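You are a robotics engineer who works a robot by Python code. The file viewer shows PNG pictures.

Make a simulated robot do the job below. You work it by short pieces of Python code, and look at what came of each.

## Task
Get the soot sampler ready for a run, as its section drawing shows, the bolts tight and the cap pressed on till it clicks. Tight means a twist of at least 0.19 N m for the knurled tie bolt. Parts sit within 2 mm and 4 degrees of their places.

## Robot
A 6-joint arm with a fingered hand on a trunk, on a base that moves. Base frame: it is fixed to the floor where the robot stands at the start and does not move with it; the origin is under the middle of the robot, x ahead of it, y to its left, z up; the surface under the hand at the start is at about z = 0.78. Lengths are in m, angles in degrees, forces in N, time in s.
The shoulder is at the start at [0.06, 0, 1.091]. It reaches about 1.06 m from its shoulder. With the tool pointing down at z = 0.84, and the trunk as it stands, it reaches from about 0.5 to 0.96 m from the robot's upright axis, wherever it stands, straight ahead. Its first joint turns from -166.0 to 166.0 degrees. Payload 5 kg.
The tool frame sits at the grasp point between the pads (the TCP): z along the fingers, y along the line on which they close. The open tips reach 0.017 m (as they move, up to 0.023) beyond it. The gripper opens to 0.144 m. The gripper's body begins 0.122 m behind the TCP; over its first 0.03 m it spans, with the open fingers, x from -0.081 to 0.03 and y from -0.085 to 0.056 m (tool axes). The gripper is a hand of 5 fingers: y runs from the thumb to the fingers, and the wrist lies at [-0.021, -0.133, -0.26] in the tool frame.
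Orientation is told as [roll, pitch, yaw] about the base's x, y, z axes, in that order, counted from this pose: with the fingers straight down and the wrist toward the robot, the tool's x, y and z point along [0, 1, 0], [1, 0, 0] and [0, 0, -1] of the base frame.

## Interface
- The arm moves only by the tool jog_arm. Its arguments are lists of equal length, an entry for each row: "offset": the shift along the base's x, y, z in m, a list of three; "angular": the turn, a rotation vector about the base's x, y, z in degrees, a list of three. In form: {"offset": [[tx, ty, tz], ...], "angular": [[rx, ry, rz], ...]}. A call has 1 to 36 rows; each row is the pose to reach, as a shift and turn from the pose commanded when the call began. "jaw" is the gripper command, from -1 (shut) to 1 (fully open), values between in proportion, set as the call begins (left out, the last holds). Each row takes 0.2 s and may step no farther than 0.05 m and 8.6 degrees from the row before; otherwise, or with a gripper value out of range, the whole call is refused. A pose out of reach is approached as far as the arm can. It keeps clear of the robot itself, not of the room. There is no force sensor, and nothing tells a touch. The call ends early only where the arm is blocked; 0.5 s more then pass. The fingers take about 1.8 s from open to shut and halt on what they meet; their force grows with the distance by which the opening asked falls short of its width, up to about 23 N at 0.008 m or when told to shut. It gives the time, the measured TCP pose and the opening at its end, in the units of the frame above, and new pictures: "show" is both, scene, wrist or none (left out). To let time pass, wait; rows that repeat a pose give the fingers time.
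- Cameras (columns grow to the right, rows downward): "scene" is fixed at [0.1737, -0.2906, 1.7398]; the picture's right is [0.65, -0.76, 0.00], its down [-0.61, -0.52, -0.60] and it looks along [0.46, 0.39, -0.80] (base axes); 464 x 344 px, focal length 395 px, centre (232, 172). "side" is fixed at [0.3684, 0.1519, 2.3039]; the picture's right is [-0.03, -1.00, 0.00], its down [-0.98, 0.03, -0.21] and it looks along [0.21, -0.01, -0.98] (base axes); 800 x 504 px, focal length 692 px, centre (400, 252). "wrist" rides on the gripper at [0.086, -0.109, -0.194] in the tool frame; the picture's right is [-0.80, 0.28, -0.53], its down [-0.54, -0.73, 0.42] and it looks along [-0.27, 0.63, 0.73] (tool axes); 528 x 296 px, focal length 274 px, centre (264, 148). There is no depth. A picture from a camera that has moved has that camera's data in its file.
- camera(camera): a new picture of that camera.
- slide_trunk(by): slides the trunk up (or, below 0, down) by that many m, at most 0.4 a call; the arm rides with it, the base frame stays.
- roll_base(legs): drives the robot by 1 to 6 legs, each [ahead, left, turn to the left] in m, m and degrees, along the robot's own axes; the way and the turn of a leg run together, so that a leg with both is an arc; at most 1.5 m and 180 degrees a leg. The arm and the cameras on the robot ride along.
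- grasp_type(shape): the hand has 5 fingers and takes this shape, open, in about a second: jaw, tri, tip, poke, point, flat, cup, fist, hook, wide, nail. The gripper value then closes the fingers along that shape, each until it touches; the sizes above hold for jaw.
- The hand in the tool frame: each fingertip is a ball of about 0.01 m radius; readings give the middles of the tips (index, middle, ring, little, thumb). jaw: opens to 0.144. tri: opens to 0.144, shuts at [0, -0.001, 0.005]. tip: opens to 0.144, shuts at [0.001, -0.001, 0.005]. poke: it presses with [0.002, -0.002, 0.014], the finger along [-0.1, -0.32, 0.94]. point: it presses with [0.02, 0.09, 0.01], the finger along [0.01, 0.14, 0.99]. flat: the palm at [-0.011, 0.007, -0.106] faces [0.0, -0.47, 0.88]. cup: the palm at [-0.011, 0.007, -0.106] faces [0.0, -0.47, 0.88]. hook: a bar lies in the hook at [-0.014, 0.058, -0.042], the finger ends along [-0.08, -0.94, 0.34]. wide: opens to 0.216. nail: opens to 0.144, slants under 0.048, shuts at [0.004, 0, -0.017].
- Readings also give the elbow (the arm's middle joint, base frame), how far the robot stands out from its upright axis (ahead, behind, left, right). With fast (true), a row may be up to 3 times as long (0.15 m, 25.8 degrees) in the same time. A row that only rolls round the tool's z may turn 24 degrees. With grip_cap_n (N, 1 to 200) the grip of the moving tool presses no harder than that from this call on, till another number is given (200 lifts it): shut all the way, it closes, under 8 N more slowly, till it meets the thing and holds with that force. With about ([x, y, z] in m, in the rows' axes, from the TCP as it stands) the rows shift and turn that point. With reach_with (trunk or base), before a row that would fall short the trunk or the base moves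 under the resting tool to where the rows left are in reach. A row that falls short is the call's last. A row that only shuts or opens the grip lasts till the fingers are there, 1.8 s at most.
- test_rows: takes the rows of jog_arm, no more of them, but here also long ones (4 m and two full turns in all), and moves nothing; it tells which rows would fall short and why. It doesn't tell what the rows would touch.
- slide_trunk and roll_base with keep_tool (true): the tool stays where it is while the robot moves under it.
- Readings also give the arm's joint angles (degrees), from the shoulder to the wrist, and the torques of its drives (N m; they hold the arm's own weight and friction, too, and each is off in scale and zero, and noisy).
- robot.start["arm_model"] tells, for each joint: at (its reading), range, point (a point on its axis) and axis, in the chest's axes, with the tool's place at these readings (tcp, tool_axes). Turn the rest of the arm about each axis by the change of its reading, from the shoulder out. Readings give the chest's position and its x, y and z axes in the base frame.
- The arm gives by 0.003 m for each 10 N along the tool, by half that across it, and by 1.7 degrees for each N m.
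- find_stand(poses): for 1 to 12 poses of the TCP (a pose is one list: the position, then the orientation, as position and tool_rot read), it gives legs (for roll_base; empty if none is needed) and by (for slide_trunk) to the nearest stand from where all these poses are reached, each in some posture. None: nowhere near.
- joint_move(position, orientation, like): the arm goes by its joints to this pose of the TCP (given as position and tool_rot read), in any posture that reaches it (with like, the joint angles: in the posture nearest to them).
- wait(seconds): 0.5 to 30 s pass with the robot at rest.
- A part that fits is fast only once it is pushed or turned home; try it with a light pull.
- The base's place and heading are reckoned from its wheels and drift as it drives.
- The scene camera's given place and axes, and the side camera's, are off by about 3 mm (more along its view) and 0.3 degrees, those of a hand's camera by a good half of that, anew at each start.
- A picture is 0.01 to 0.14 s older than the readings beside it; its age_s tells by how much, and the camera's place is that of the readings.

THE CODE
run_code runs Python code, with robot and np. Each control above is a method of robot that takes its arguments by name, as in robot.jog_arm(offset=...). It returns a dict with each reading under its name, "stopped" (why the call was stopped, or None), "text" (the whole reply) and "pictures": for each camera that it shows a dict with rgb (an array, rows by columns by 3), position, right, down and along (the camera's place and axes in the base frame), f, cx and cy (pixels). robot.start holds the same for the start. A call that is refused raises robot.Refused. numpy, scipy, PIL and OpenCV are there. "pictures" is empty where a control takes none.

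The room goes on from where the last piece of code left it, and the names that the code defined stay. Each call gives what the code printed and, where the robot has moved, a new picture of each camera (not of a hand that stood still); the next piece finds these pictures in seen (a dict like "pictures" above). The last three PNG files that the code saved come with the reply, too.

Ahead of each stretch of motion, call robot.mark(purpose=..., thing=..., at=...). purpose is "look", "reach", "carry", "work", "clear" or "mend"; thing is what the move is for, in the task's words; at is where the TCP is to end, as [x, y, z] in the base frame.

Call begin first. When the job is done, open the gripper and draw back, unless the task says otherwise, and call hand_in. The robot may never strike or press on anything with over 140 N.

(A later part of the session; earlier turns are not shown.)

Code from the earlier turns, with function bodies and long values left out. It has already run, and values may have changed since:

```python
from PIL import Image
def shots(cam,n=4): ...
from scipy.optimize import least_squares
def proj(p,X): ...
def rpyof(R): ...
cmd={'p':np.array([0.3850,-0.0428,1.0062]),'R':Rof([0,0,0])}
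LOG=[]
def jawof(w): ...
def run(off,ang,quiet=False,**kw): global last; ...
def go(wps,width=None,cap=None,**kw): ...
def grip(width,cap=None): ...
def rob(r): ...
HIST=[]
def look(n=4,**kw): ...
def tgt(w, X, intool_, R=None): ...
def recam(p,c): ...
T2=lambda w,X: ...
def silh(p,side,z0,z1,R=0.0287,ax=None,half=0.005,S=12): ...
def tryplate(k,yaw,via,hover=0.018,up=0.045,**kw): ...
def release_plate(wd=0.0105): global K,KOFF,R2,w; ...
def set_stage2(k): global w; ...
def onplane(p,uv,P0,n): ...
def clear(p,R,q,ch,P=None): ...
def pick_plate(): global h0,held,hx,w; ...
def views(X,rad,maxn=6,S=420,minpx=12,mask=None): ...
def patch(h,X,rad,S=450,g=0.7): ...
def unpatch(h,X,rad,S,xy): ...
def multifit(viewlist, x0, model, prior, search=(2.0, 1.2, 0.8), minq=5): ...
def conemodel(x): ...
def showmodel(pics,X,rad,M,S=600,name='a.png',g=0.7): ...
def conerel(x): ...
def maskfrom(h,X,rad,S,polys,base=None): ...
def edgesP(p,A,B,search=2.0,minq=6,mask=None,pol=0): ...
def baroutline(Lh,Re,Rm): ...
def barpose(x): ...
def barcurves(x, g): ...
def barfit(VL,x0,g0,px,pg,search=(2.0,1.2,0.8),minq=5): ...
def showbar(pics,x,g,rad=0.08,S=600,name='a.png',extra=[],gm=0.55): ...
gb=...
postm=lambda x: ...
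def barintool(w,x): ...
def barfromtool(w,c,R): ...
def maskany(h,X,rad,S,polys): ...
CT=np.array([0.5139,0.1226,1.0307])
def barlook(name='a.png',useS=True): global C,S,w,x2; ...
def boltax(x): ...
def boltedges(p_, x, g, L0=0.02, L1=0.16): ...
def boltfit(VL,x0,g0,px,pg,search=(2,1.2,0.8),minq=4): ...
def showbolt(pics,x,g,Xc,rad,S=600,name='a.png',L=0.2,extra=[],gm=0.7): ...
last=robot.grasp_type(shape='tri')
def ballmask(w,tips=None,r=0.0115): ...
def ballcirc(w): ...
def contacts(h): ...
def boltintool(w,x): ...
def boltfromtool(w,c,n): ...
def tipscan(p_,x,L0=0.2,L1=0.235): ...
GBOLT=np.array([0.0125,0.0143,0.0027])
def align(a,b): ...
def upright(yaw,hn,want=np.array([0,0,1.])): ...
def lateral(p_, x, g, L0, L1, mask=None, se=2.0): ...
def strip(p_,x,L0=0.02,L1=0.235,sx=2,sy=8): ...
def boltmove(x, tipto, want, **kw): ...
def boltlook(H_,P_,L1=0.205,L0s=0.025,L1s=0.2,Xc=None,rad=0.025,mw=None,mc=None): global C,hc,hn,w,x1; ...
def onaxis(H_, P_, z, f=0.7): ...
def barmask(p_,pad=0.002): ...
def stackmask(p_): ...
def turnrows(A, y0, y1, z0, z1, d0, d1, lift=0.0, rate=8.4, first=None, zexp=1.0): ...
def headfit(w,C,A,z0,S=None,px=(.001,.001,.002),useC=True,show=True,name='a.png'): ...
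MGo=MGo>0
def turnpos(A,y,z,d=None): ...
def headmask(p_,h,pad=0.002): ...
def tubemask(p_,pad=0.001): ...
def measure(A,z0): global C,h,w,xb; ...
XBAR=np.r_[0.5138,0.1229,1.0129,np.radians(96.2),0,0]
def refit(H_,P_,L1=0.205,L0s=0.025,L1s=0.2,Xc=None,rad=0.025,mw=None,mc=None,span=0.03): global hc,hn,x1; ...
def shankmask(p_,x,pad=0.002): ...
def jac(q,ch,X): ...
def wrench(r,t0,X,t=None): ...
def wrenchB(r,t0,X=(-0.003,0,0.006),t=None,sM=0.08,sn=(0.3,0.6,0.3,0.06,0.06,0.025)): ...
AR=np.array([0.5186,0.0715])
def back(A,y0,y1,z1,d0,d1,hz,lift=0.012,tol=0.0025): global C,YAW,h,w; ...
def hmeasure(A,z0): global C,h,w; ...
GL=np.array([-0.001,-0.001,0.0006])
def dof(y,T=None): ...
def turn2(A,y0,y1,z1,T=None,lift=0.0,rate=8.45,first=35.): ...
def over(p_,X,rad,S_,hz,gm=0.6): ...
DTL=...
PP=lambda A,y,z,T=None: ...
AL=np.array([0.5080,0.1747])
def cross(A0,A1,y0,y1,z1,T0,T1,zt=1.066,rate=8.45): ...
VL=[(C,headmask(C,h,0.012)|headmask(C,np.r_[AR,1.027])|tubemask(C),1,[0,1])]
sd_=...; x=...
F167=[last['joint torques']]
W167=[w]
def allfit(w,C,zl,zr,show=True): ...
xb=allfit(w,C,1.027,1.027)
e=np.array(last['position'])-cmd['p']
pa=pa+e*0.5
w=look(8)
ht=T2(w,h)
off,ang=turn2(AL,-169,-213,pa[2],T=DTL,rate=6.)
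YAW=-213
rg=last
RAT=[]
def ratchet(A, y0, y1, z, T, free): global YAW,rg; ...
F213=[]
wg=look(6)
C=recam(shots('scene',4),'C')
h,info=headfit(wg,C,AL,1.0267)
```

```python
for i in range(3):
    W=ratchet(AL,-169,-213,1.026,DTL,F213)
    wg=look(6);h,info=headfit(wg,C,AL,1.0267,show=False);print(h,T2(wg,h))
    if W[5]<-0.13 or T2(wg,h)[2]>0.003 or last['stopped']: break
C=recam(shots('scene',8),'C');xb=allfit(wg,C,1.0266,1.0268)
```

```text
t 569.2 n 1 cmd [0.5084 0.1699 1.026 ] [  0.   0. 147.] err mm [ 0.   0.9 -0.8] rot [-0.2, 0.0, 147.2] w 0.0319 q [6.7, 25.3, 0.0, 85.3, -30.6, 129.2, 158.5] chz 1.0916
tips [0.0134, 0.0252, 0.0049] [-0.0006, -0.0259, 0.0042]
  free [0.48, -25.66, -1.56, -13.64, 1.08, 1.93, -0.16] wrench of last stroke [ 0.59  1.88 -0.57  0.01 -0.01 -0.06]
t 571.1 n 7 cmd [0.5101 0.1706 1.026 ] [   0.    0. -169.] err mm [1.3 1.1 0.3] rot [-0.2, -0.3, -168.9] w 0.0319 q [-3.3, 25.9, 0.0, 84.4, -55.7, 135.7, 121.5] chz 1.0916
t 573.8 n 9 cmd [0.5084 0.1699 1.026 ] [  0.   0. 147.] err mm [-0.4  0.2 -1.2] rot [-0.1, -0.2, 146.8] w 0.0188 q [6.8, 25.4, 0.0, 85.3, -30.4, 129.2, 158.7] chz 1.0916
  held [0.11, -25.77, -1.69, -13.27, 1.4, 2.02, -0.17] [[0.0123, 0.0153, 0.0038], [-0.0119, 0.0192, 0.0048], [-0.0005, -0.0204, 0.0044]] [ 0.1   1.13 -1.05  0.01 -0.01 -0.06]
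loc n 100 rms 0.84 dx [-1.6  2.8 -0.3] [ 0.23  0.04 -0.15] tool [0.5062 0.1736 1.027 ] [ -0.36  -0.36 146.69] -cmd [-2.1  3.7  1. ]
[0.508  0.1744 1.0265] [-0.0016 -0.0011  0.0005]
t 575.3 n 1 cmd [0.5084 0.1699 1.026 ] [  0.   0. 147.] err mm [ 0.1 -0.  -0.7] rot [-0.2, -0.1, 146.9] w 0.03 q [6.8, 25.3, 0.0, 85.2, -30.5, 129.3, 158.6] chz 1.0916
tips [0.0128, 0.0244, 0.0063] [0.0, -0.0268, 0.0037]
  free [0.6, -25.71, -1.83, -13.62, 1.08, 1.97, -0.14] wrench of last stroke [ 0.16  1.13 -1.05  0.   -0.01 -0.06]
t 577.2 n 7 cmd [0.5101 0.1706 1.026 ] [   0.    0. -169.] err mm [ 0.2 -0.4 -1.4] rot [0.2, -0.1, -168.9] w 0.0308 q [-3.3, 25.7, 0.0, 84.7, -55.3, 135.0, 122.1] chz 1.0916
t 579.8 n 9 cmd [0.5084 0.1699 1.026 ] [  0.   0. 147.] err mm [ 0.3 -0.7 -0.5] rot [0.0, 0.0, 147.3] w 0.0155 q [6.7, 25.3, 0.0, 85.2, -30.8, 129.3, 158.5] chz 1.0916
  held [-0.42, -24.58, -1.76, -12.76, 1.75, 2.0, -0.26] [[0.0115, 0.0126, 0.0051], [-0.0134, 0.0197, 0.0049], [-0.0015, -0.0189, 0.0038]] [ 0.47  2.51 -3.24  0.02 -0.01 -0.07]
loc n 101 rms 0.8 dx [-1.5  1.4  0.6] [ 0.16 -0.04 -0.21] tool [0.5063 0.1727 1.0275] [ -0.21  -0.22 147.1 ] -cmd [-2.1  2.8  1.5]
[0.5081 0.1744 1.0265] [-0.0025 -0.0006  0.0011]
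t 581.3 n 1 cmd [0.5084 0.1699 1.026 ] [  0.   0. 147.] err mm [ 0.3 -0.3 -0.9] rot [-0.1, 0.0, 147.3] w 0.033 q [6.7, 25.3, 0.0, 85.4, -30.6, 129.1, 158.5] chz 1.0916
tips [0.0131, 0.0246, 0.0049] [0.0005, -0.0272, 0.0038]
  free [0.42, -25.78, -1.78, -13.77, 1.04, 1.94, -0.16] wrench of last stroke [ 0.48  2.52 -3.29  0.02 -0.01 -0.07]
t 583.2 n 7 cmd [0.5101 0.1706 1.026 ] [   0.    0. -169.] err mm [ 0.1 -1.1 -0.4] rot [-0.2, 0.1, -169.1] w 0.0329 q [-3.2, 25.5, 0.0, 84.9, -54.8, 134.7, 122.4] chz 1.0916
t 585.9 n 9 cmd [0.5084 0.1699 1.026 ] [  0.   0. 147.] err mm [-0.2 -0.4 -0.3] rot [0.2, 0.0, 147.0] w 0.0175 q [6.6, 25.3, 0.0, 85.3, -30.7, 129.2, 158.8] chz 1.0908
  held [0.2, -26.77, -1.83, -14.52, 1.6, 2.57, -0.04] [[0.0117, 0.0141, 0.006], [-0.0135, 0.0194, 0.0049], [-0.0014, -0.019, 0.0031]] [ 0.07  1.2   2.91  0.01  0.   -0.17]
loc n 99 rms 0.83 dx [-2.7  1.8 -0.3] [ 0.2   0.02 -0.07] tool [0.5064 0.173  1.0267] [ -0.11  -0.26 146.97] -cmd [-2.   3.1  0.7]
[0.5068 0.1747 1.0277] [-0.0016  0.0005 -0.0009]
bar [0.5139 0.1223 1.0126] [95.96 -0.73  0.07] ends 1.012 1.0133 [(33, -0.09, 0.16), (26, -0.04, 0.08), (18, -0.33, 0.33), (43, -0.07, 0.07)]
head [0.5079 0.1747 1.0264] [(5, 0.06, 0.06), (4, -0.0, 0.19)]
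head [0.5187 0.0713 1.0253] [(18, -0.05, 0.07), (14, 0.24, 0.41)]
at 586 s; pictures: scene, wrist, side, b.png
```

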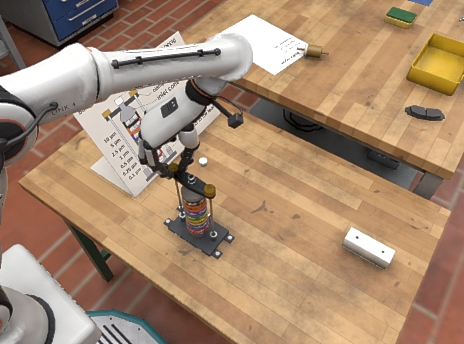

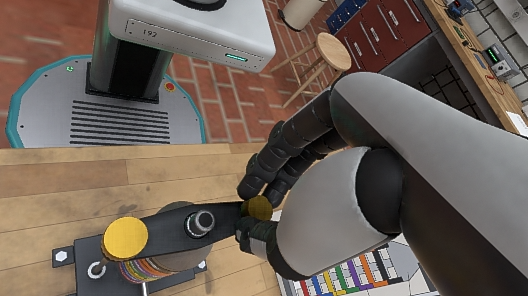

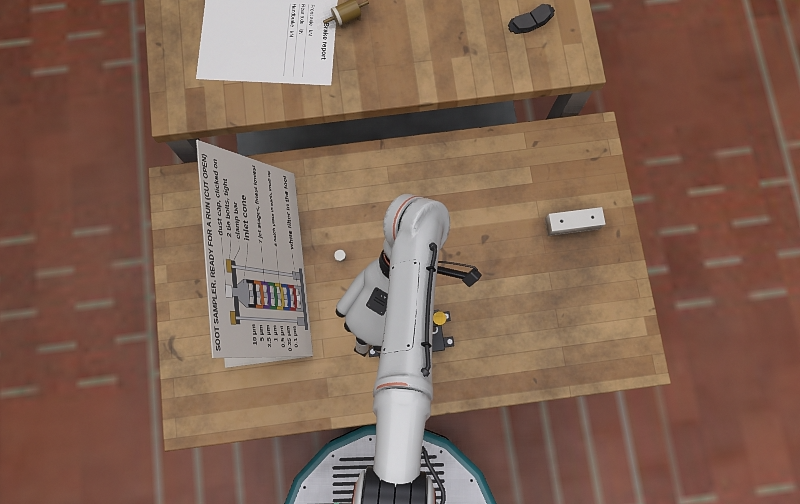

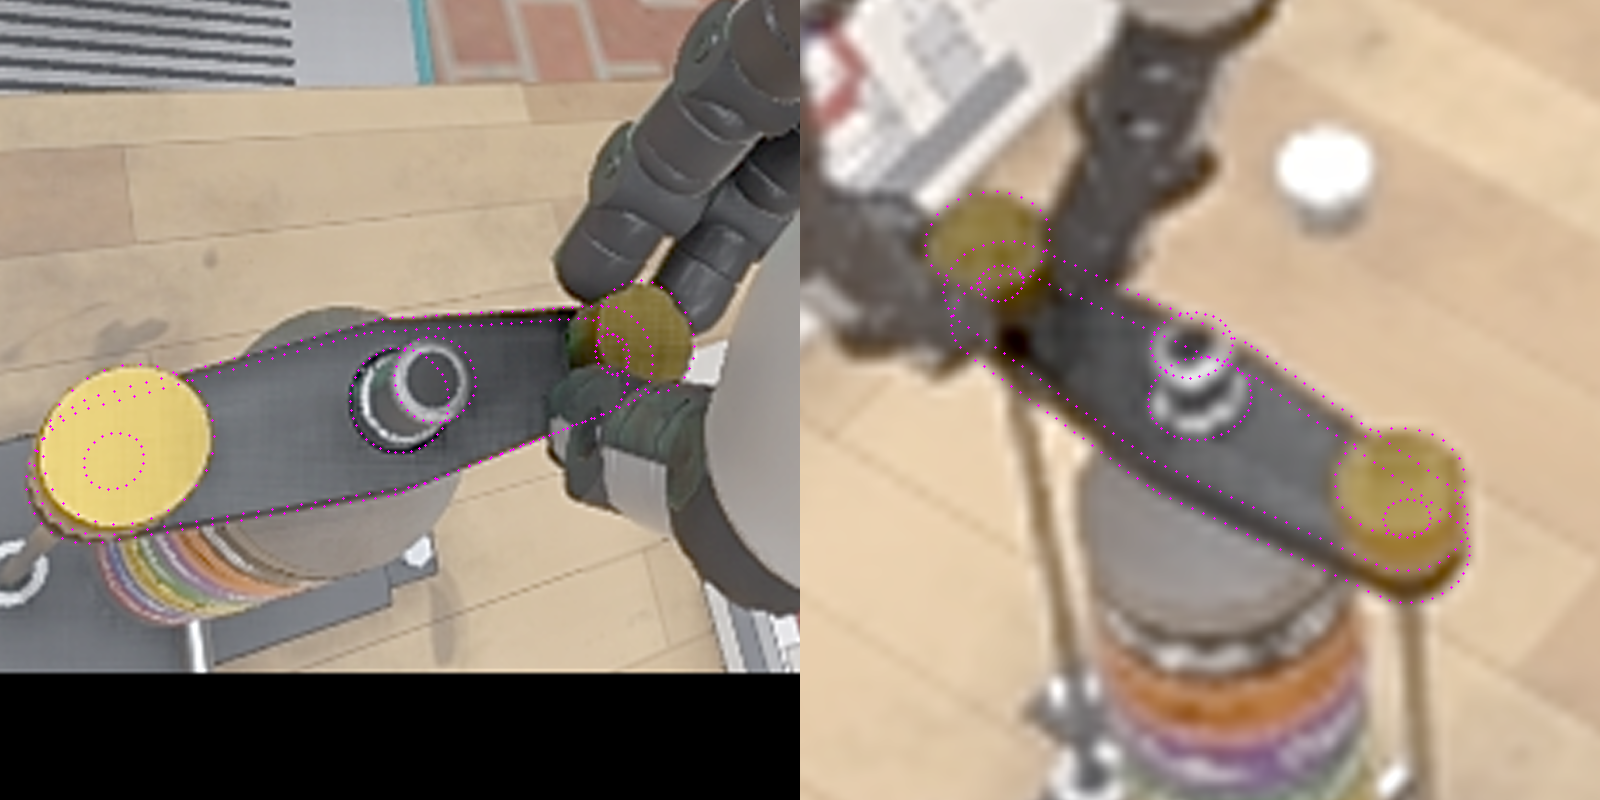

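```python
W=ratchet(AL,-169,-213,1.0258,DTL,F213)
wg=look(6);h,info=headfit(wg,C,AL,1.0264,show=False);print(h,T2(wg,h))
C=recam(shots('scene',8),'C');xb=allfit(wg,C,1.0264,1.0268)
```

```text
t 587.4 n 1 cmd [0.5084 0.1699 1.026 ] [  0.   0. 147.] err mm [0.2 0.3 0. ] rot [0.2, 0.0, 146.9] w 0.0286 q [6.6, 25.3, 0.0, 85.2, -30.7, 129.4, 158.8] chz 1.0909
tips [0.0124, 0.0249, 0.0065] [0.0002, -0.0261, 0.005]
  free [0.17, -25.85, -1.75, -13.48, 1.08, 1.88, -0.12] wrench of last stroke [ 0.05  1.15  3.05  0.02  0.   -0.16]
t 589.3 n 7 cmd [0.5101 0.1706 1.0258] [   0.    0. -169.] err mm [-1.1  0.3 -0.6] rot [0.0, 0.1, -168.8] w 0.0288 q [-3.3, 25.6, 0.0, 84.8, -55.1, 134.8, 122.2] chz 1.0909
t 592.0 n 9 cmd [0.5084 0.1699 1.0258] [  0.   0. 147.] err mm [0.2 0.7 0.9] rot [0.2, 0.0, 146.9] w 0.0115 q [6.6, 25.4, 0.0, 85.1, -30.7, 129.4, 158.8] chz 1.0909
  held [-0.09, -25.08, -1.81, -13.18, 1.76, 1.89, -0.28] [[0.013, 0.0129, 0.0063], [-0.0117, 0.0201, 0.0059], [0.0003, -0.0185, 0.0057]] [ 1.3   2.15 -2.54  0.06 -0.02 -0.08]
loc n 100 rms 0.87 dx [-2.1  1.2 -0.4] [ 0.21  0.09 -0.1 ] tool [0.5067 0.1736 1.0277] [ -0.05  -0.28 146.78] -cmd [-1.7  3.7  1.9]
[0.5076 0.1746 1.0268] [-0.0013 -0.0003  0.001 ]
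bar [0.5136 0.1225 1.013 ] [96.02 -0.64  0.08] ends 1.0124 1.0136 [(32, -0.03, 0.14), (26, -0.06, 0.07), (18, -0.34, 0.34), (42, -0.07, 0.13)]
head [0.508  0.1747 1.0264] [(5, 0.02, 0.24), (5, 0.02, 0.27)]
head [0.5186 0.0714 1.0259] [(18, -0.04, 0.09), (14, 0.11, 0.31)]
at 592 s; pictures: scene, wrist, side, b.png
```

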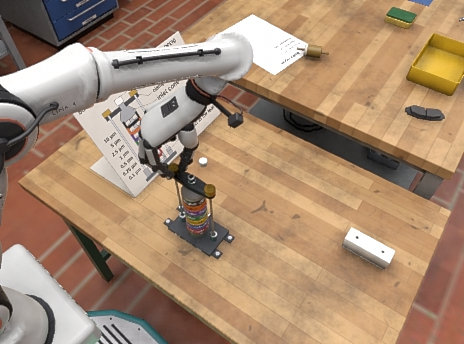

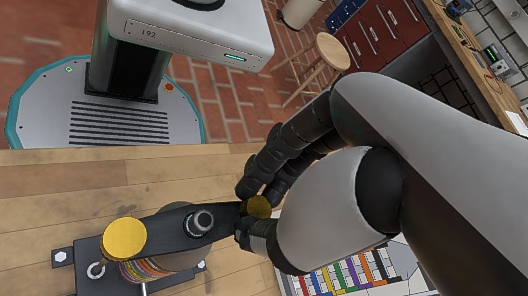

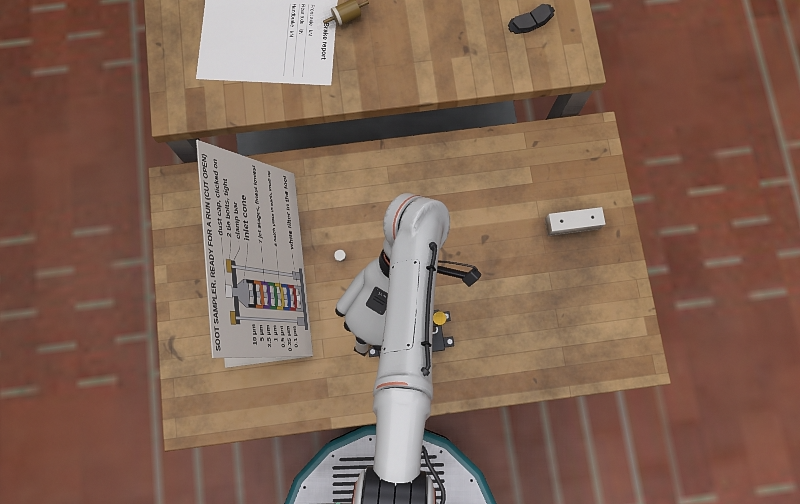

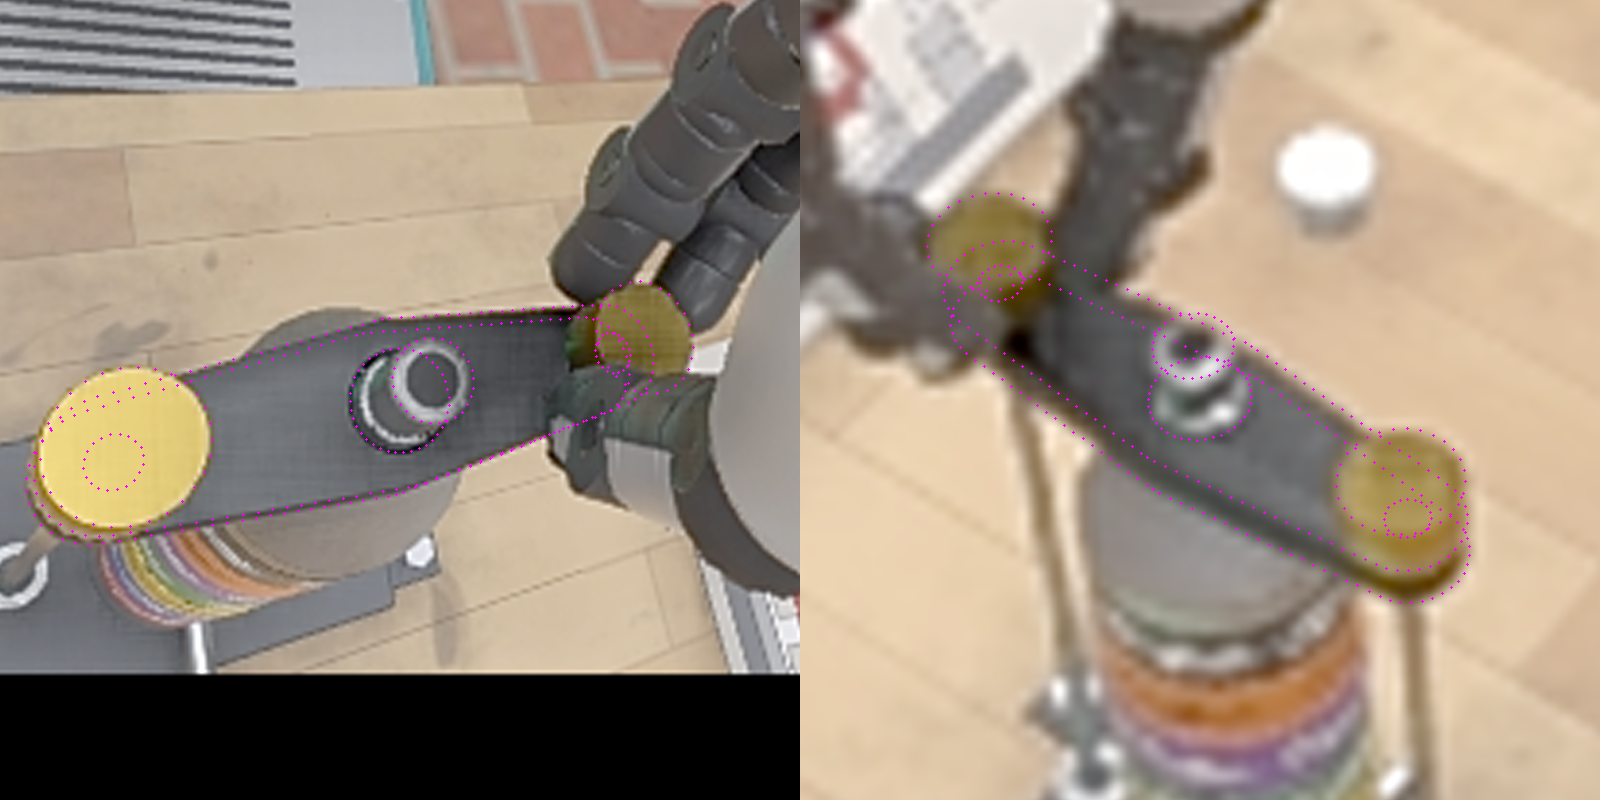

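```python
wg=look(24)
def big(p_,X,rad,S_=760,lo=None):
    im,f_=patch(p_,X,rad,S_,1.0);return im
a=big(wg,np.r_[AR,1.026],0.017);b=big(wg,np.r_[AL,1.022],0.02)
def stretch(im,sl=slice(250,510)):
    g=im.astype(float).mean(2);m=g[sl,sl].mean();return np.repeat(np.clip(128+(g-m)*8,0,255).astype(np.uint8)[...,None],3,2)
Image.fromarray(np.vstack([np.hstack([a,b]),np.hstack([stretch(a),stretch(b)])])).save('a.png')
c=big(W167[0],np.r_[AR,1.02],0.019);Image.fromarray(np.hstack([c,big(W167[0],np.r_[AL,1.02],0.019)])).save('b.png')
```

```text
loc n 100 rms 0.87 dx [-2.1  1.2 -0.4] [ 0.21  0.09 -0.1 ] tool [0.5066 0.1736 1.0277] [ -0.05  -0.28 146.78] -cmd [-1.7  3.7  1.9]
at 592 s; pictures: a.png, b.png
```

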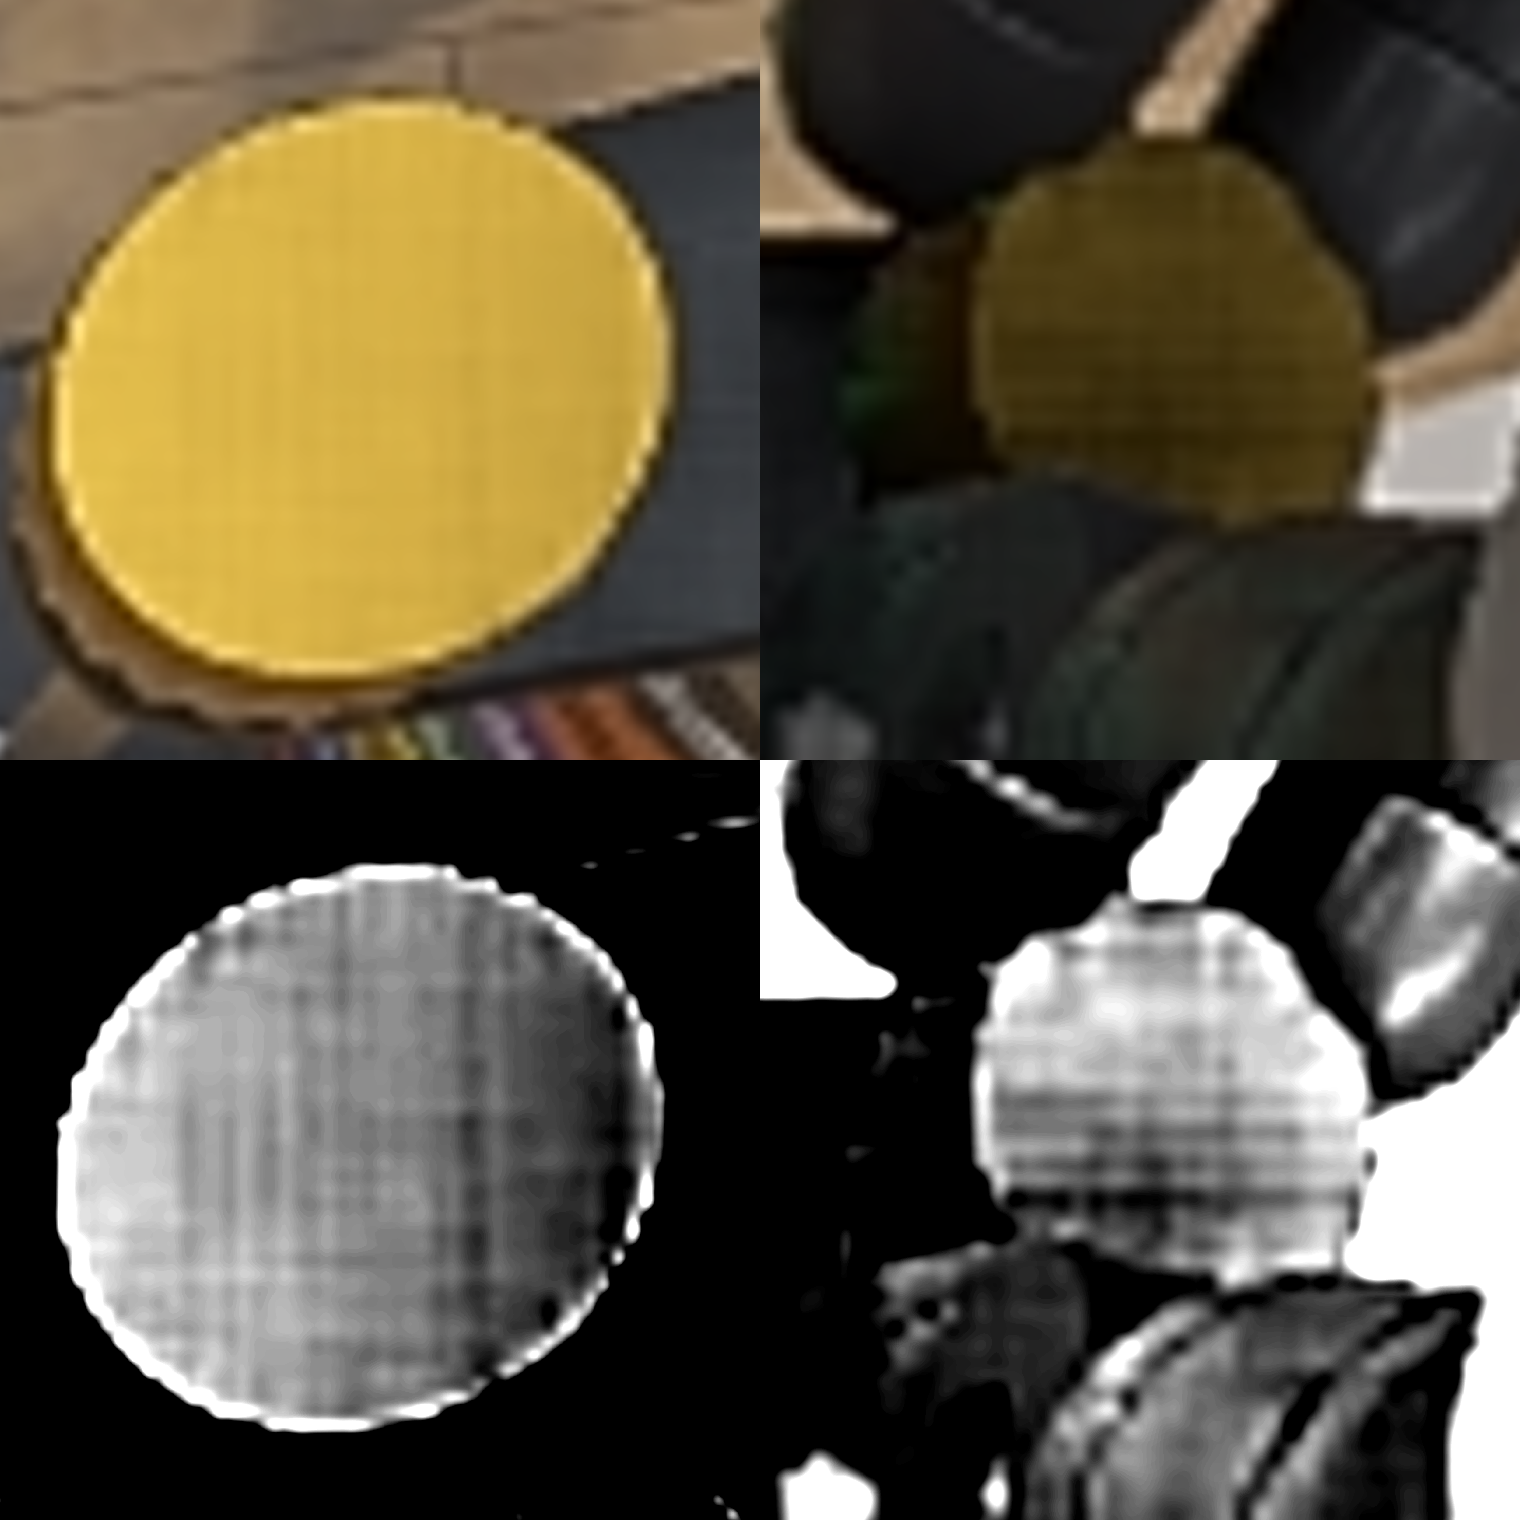

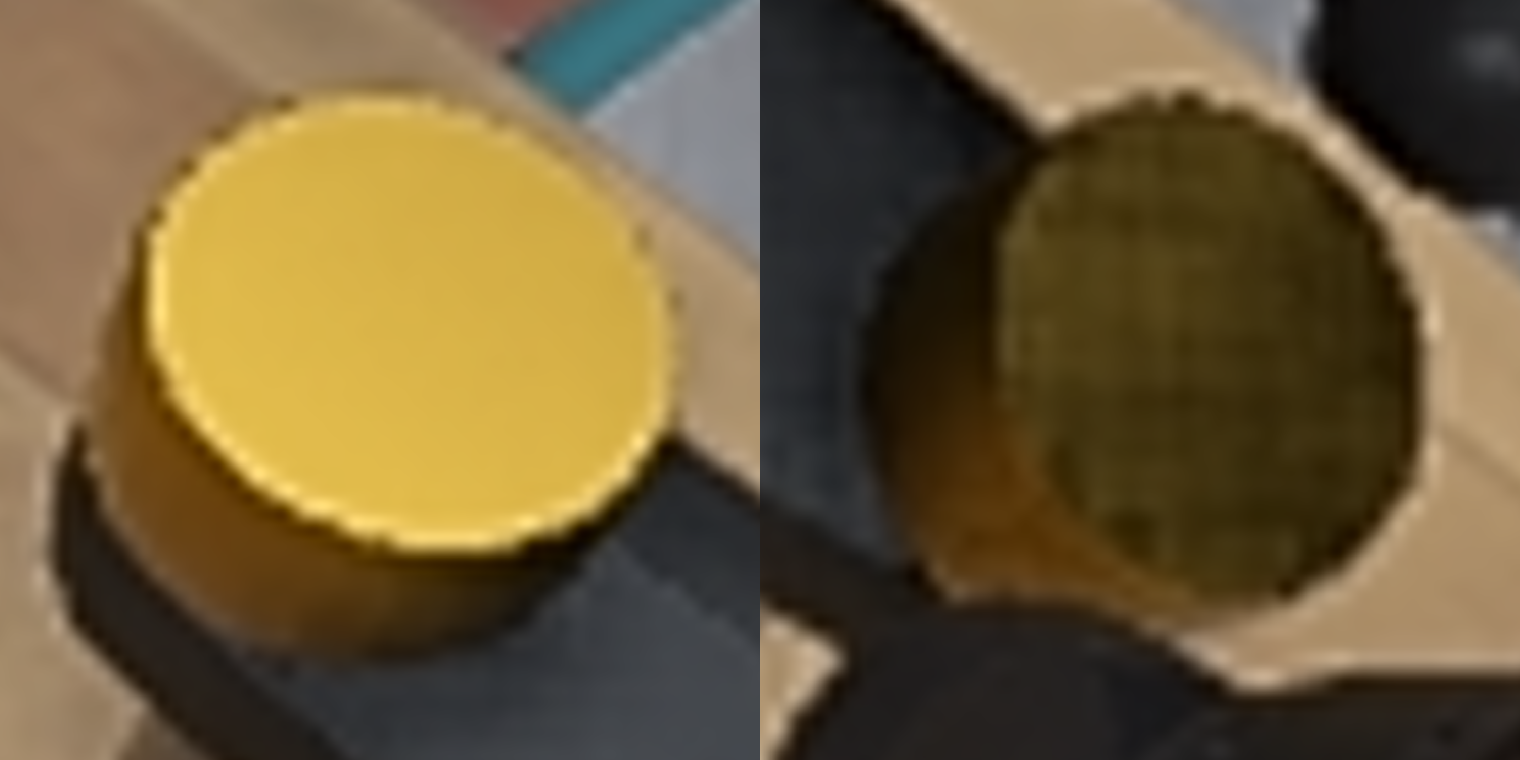

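```python
idx=[i for i,k in enumerate(HIST) if 'cmd' in k and abs(rpyof(k['cmd'][1])[2]-147)<1];print(idx,len(HIST))
def ringfit(p_,X,R,mask=None,ths=None,freeR=False,minq=3,search=(1.6,1.0,0.7),ret=False):
    th=np.radians(np.arange(0,360,5.)) if ths is None else ths;e=np.c_[np.cos(th),np.sin(th),0*th];t=np.c_[-np.sin(th),np.cos(th),0*th]
    v=np.zeros(3);P_=lambda v:X+[v[0],v[1],0]+e*(R+v[2])
    for se in search:
        ok,uv,N=edgesP(p_,P_(v),P_(v)+t*2e-4,se,minq,mask)
        f=lambda v:np.r_[rob(np.sum((proj(p_,P_(v)[ok])-uv[ok])*N[ok],1)/0.25),v[:2]/0.002,v[2]/(0.001 if freeR else 1e-6)]
        s=least_squares(f,v,x_scale=1e-4);v=s.x
    r=np.sum((proj(p_,P_(v)[ok])-uv[ok])*N[ok],1)
    if ret: return v,ok,th,r
    return v*1e3,int(ok.sum()),round(float(np.std(r)),2)
def sink(p_,tips,A=AL,B=AR,zl=1.0266,zr=1.0268):
    m=ballmask(p_,tips,r=0.0105)|MGo
    a=ringfit(p_,np.r_[A,zl],0.0124,m);b=ringfit(p_,np.r_[B,zr],0.0124,freeR=True);c=ringfit(p_,CT,0.0050,freeR=True)
    ref=c[0][:2]+(c[0][:2]-b[0][:2])*0.5
    d=np.r_[A,zl]-p_['position'];u=d[:2]/abs(d[2]);dz=((a[0][:2]-ref)@u)/(u@u);side=np.cross(u,a[0][:2]-ref)/np.linalg.norm(u)
    print('own',a[0].round(2),a[1:],'other',b[0].round(2),b[1:],'tube',c[0].round(2),c[1:],'dz %.2f side %.2f'%(dz,side))
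tipsL=[rg_['fingertips'] for rg_ in [L_ for p,R,L_ in LOG if abs(L_['clock']-561.9)<0.05]+[r for r,W in RAT]]
for i,tp in zip(idx,tipsL+[tipsL[-1]]): sink(HIST[i],tp)
```

```text
[195, 196, 197, 198, 199, 200, 201] 202
own [-0.11 -0.05 -0.  ] (30, 0.22) other [ 0.02 -0.38 -0.03] (72, 0.16) tube [-0.31 -0.45  0.31] (72, 0.12) dz 0.42 side -0.47
own [-0.24 -0.13  0.  ] (29, 0.3) other [ 0.15 -0.41 -0.01] (72, 0.16) tube [-0.01 -0.49  0.26] (72, 0.12) dz 0.59 side 0.02
own [ 0.03 -0.27 -0.  ] (36, 0.24) other [-0.1  -0.44 -0.04] (72, 0.15) tube [-0.13 -0.48  0.31] (72, 0.1) dz 0.23 side -0.25
own [-0.18 -0.39  0.  ] (28, 0.27) other [ 0.16 -0.49 -0.03] (72, 0.15) tube [ 0.03 -0.46  0.28] (72, 0.12) dz 0.14 side 0.12
own [ 0.14 -0.44 -0.  ] (32, 0.31) other [ 0.34 -0.52 -0.03] (72, 0.12) tube [ 0.14 -0.6   0.27] (72, 0.12) dz 0.23 side -0.15
own [ 0.07 -0.39  0.  ] (28, 0.28) other [ 0.13 -0.36 -0.01] (72, 0.15) tube [-0.11 -0.25  0.26] (72, 0.11) dz -0.39 side -0.23
own [ 0.13 -0.4   0.  ] (29, 0.29) other [ 0.12 -0.36 -0.01] (72, 0.15) tube [-0.12 -0.26  0.25] (72, 0.12) dz -0.41 side -0.29
at 592 s; pictures: none, as the robot has not moved
```

```python
def ratchet(A,y0,y1,z,T,free,B):
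    global YAW,rg,wf,wg
    off,ang=turn2(A,YAW,y0,z,T=T);z3=np.zeros((1,3))
    run(z3,z3,quiet=True,jaw=jawof(0.030));free.append(last['joint torques'])
    wf=look(8,verbose=False);FREEP.append((wf,last['fingertips']));sink(wf,last['fingertips'],A,B)
    run(off,ang,quiet=True);YAW=y0
    off,ang=turn2(A,y0,y1,z,T=T,rate=6.5)
    run(np.vstack([z3,off]),np.vstack([z3,ang]),jaw=-1,grip_cap_n=200);YAW=y1;rg=last
    W=wrenchB(rg,np.mean(free,0))[0];RAT.append((last,W));print('  held',last['joint torques'],[last['fingertips'][i] for i in(0,1,4)],W.round(2))
    wg=look(6,verbose=False);sink(wg,last['fingertips'],A,B)
    return W
FREEP=[]
for i in range(3):
    W=ratchet(AL,-169,-213,1.0255,DTL,F213,AR)
    if W[5]<-0.2 or wg['tp'][2]>1.0295 or last['stopped']: break
C=recam(shots('scene',8),'C');xb=allfit(wg,C,1.0262,1.0268)
```

```text
own [ 0.25 -0.46  0.  ] (56, 0.26) other [ 0.09 -0.52 -0.02] (72, 0.14) tube [-0.12 -0.44  0.27] (72, 0.13) dz -0.28 side -0.43
t 598.8 n 9 cmd [0.5084 0.1699 1.0255] [  0.   0. 147.] err mm [-1.5 -1.5 -0.6] rot [-0.1, -0.2, 147.1] w 0.0144 q [6.8, 25.3, 0.0, 85.2, -30.8, 129.4, 158.3] chz 1.0908
  held [0.8, -25.83, -1.94, -14.37, 1.28, 1.7, -0.21] [[0.012, 0.0124, 0.0051], [-0.0127, 0.0199, 0.0048], [-0.0009, -0.0192, 0.004]] [ 2.02  0.1  -0.07  0.05 -0.01 -0.07]
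own [ 0.44 -0.41 -0.  ] (28, 0.24) other [ 0.15 -0.26 -0.01] (72, 0.13) tube [-0.33 -0.18  0.27] (72, 0.13) dz -0.76 side -0.88
own [ 0.04 -0.73  0.  ] (56, 0.22) other [-0.14 -0.65 -0.01] (72, 0.13) tube [-0.5  -0.56  0.28] (72, 0.12) dz -0.56 side -0.63
t 604.8 n 9 cmd [0.5084 0.1699 1.0255] [  0.   0. 147.] err mm [-0.6 -2.6 -0.6] rot [0.3, -0.1, 147.3] w 0.0158 q [6.8, 25.4, 0.0, 85.2, -31.2, 129.6, 158.3] chz 1.0909
  held [-1.01, -25.99, -1.79, -13.93, 2.43, 2.31, -0.22] [[0.0133, 0.0099, 0.005], [-0.013, 0.0208, 0.0048], [-0.0007, -0.0185, 0.0037]] [ 2.35  4.03 -1.08  0.02 -0.02 -0.25]
own [ 0.07 -0.69 -0.  ] (28, 0.26) other [ 0.03 -0.51 -0.01] (72, 0.13) tube [-0.36 -0.4   0.32] (72, 0.12) dz -0.70 side -0.50
bar [0.5133 0.1224 1.013 ] [96.3  -0.87  0.08] ends 1.0122 1.0137 [(29, -0.05, 0.15), (25, -0.05, 0.12), (16, -0.34, 0.34), (44, -0.18, 0.18)]
head [0.508  0.1747 1.0258] [(5, 0.08, 0.08), (3, -0.19, 0.3)]
head [0.5185 0.0713 1.0258] [(18, 0.04, 0.12), (12, 0.17, 0.25)]
at 605 s; pictures: scene, wrist, side, b.png
```

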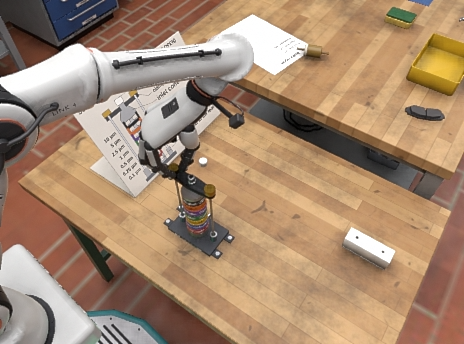

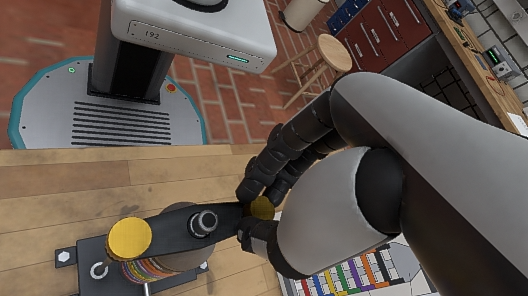

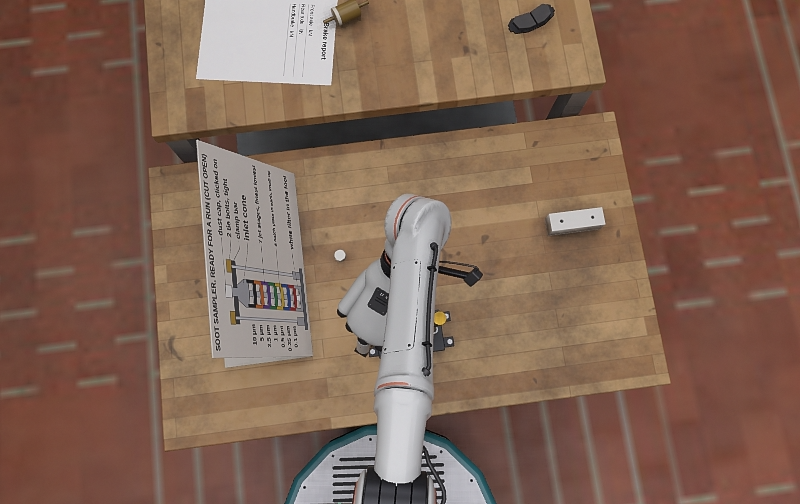

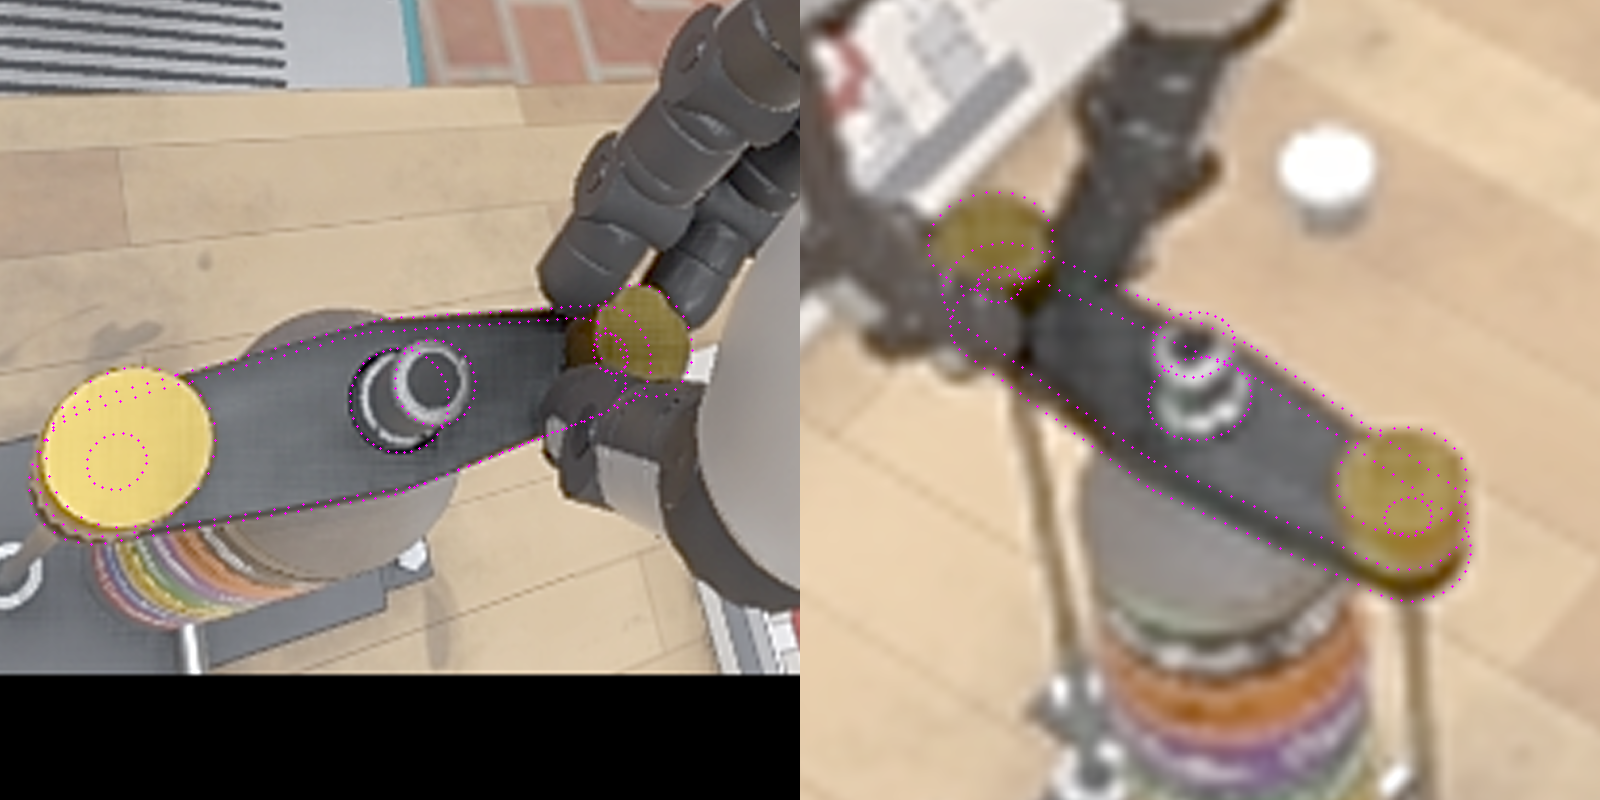

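```python
z3=np.zeros((1,3))
run(z3,z3,jaw=jawof(0.030));F213.append(last['joint torques']);print(F213[-1],wrenchB(rg,np.mean(F213,0)))
wf=look(12);FREEP.append((wf,last['fingertips']))
def barrel(p_,tips):
    # bar's side edges and middle hole, against the right head in the same picture
    hl,hr=np.r_[AL,1.026],np.r_[AR,1.0268];b=ringfit(p_,hr,0.0124,freeR=True)[0];a=ringfit(p_,hl,0.0124,ballmask(p_,tips,r=0.0105)|MGo)[0]
    VL=[(p_,MGo|ballmask(p_,tips)|headmask(p_,hl,0.001)|headmask(p_,hr,0.001)|tubemask(p_),1,[0,1])]
    xb,_,info,sd_=barfit(VL,XBAR,gb,[.001,.001,1e-6,.02,1e-6,1e-6],[1e-6]*7);c,R=barpose(xb)
    print('bar x at L,R (mm, vs heads)',round(((c+R[:,0]*gb[0])[0]-AL[0])*1e3-a[0],2),round(((c-R[:,0]*gb[0])[0]-AR[0])*1e3-b[0],2),'y',round(c[1]*1e3-b[1],2))
for p_,tp in FREEP: sink(p_,tp);barrel(p_,tp)
print()
for i,tp in zip(idx,tipsL): barrel(HIST[i],tp)
barrel(wg,rg['fingertips'])
C=recam(shots('scene',8),'C');xb=allfit(wf,C,1.0260,1.0268)
```

```text
t 606.3 n 1 cmd [0.5084 0.1699 1.0255] [  0.   0. 147.] err mm [-0.4 -0.9 -0.1] rot [0.2, 0.0, 147.2] w 0.0293 q [6.6, 25.4, 0.0, 85.2, -30.9, 129.4, 158.6] chz 1.0909
[0.59, -26.02, -1.74, -13.48, 1.05, 1.87, -0.19] (array([ 2.3554,  4.0335, -1.0441,  0.0177, -0.0145, -0.2556]), array([0.4874, 0.3122, 0.6451, 0.0699, 0.0791, 0.0529]), array([ 0.5, -1. ,  0.6,  0.3, -0.2, -0. ]))
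loc n 94 rms 0.87 dx [-3.4  1.8 -0.9] [ 0.23  0.16 -0.19] tool [0.5067 0.1727 1.0272] [ -0.05  -0.28 147.04] -cmd [-1.6  2.7  1.7]
own [ 0.25 -0.46  0.  ] (56, 0.26) other [ 0.09 -0.52 -0.02] (72, 0.14) tube [-0.12 -0.44  0.27] (72, 0.13) dz -0.28 side -0.43
bar x at L,R (mm, vs heads) 0.15 0.24 y 122.75
own [ 0.04 -0.73  0.  ] (56, 0.22) other [-0.14 -0.65 -0.01] (72, 0.13) tube [-0.5  -0.56  0.28] (72, 0.12) dz -0.56 side -0.63
bar x at L,R (mm, vs heads) -0.31 0.27 y 122.82
own [ 0.51 -0.71 -0.  ] (61, 0.23) other [ 0.28 -0.6  -0.02] (72, 0.14) tube [-0.08 -0.46  0.31] (72, 0.12) dz -0.73 side -0.63
bar x at L,R (mm, vs heads) -0.39 0.13 y 122.85

bar x at L,R (mm, vs heads) 0.03 0.42 y 122.85
bar x at L,R (mm, vs heads) 0.44 0.39 y 122.72
bar x at L,R (mm, vs heads) 0.58 0.23 y 122.73
bar x at L,R (mm, vs heads) 0.96 0.3 y 122.83
bar x at L,R (mm, vs heads) 0.66 0.21 y 122.75
bar x at L,R (mm, vs heads) 0.35 0.24 y 122.78
bar x at L,R (mm, vs heads) -0.27 0.2 y 122.82
bar [0.5135 0.1224 1.0127] [96.29 -0.85  0.05] ends 1.012 1.0135 [(33, -0.07, 0.17), (26, -0.03, 0.08), (16, -0.38, 0.38), (43, -0.2, 0.2)]
head [0.5081 0.1747 1.0256] [(12, -0.02, 0.17), (8, 0.15, 0.22)]
head [0.5186 0.0712 1.0252] [(18, -0.03, 0.15), (13, 0.18, 0.29)]
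at 606 s; pictures: scene, wrist, side, b.png
```

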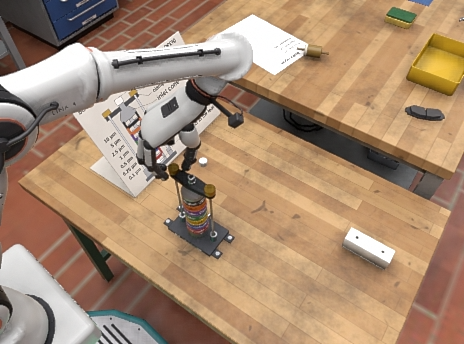

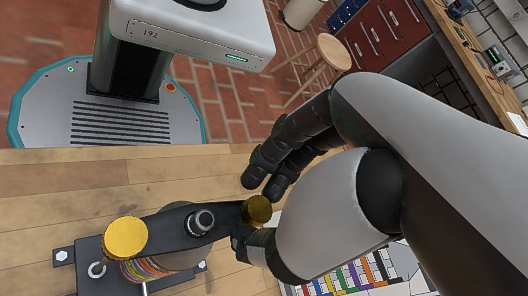

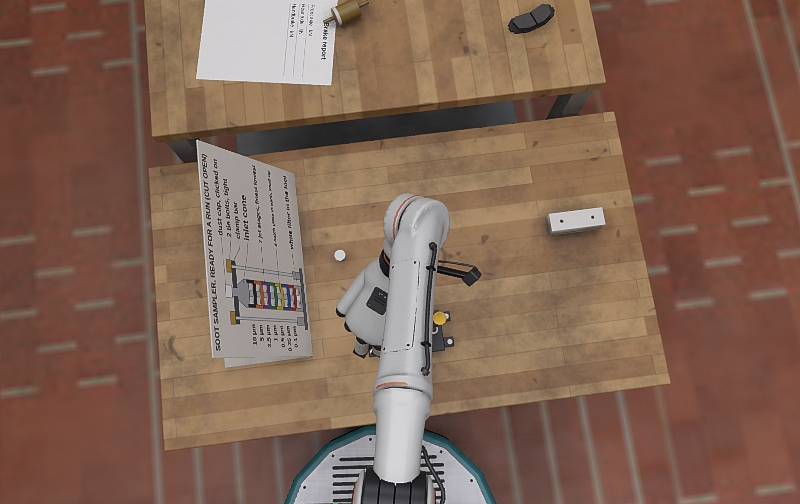

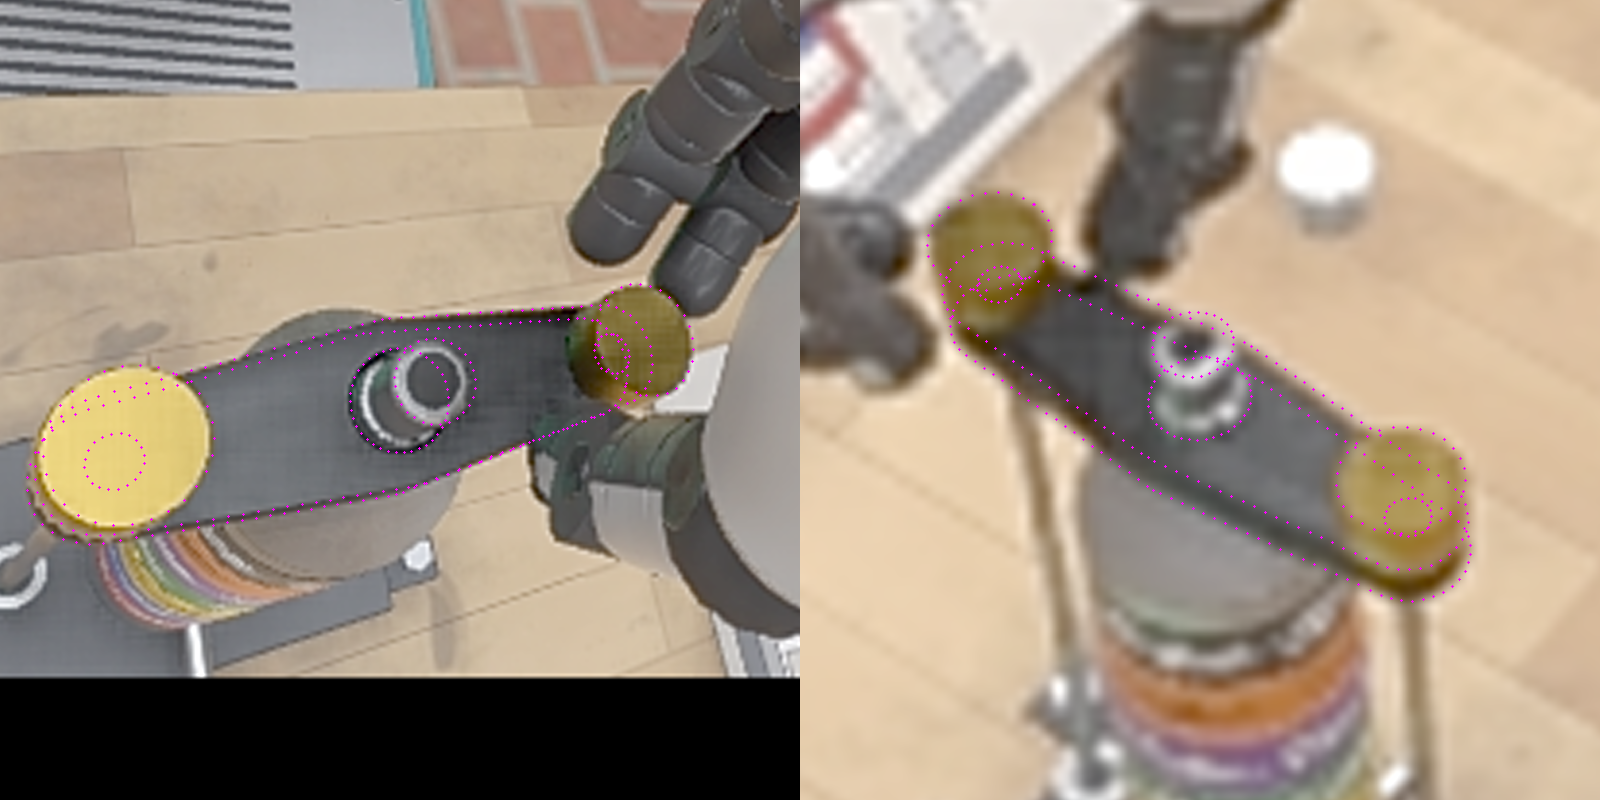

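```python
def stroke(A,y0,y1,z,T,free,B):
    # from the open hand: swing back, close with full force, turn clockwise, read, let go, measure
    global YAW,rg,wf,wg
    off,ang=turn2(A,YAW,y0,z,T=T);run(off,ang,quiet=True);YAW=y0
    off,ang=turn2(A,y0,y1,z,T=T,rate=6.5)
    run(np.vstack([z3,off]),np.vstack([z3,ang]),jaw=-1,grip_cap_n=200);YAW=y1;rg=last
    wg=look(6,verbose=False)
    run(z3,z3,quiet=True,jaw=jawof(0.030));free.append(last['joint torques'])
    W=wrenchB(rg,np.mean(free,0))[0];RAT.append((rg,W));print('  held',rg['joint torques'],'free',last['joint torques'],[rg['fingertips'][i] for i in(0,1,4)],W.round(2))
    wf=look(10,verbose=False);FREEP.append((wf,last['fingertips']))
    print('  spring-back mm',((wf['tp']-wg['tp'])*1e3).round(1),'deg',(np.array(rpyof(wf['tR']))-rpyof(wg['tR'])).round(2))
    return W
F210=[]
W=stroke(AL,-169,-210,1.0256,DTL,F210,AR);sink(wf,last['fingertips']);barrel(wf,last['fingertips'])
C=recam(shots('scene',8),'C');xb=allfit(wf,C,1.0258,1.0268)
Image.fromarray(np.hstack([patch(k,np.r_[AL,1.02],0.04,700,0.55)[0] for k in(wg,wf)])).save('a.png')
```

```text
t 610.7 n 9 cmd [0.5085 0.1699 1.0256] [  0.   0. 150.] err mm [ 1.  -1.4 -0.8] rot [0.2, -0.2, 149.9] w 0.0136 q [6.1, 25.8, 0.0, 84.6, -33.0, 130.8, 155.5] chz 1.0909
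  held [-0.16, -24.87, -1.69, -12.65, 1.73, 1.9, -0.21] free [0.53, -25.9, -1.8, -13.6, 0.98, 1.85, -0.14] [[0.0134, 0.0112, 0.005], [-0.0123, 0.0191, 0.0053], [-0.002, -0.0191, 0.0042]] [ 0.75  2.48 -3.51  0.04 -0.02 -0.16]
  spring-back mm [ 0.7  0.4 -0.3] deg [-0.03  0.08 -0.04]
own [ 0.36 -0.41 -0.  ] (60, 0.25) other [ 0.2  -0.23  0.01] (71, 0.14) tube [-0.16 -0.03  0.31] (72, 0.11) dz -0.94 side -0.48
bar x at L,R (mm, vs heads) -0.22 0.08 y 122.74
bar [0.5134 0.1227 1.0125] [96.26 -0.96  0.08] ends 1.0117 1.0134 [(32, -0.08, 0.08), (36, -0.06, 0.08), (16, -0.32, 0.32), (44, -0.1, 0.18)]
head [0.5081 0.1747 1.026 ] [(12, -0.01, 0.08), (8, -0.07, 0.25)]
head [0.5187 0.0714 1.0264] [(18, 0.04, 0.06), (12, 0.13, 0.19)]
at 612 s; pictures: scene, wrist, side, b.png, a.png
```

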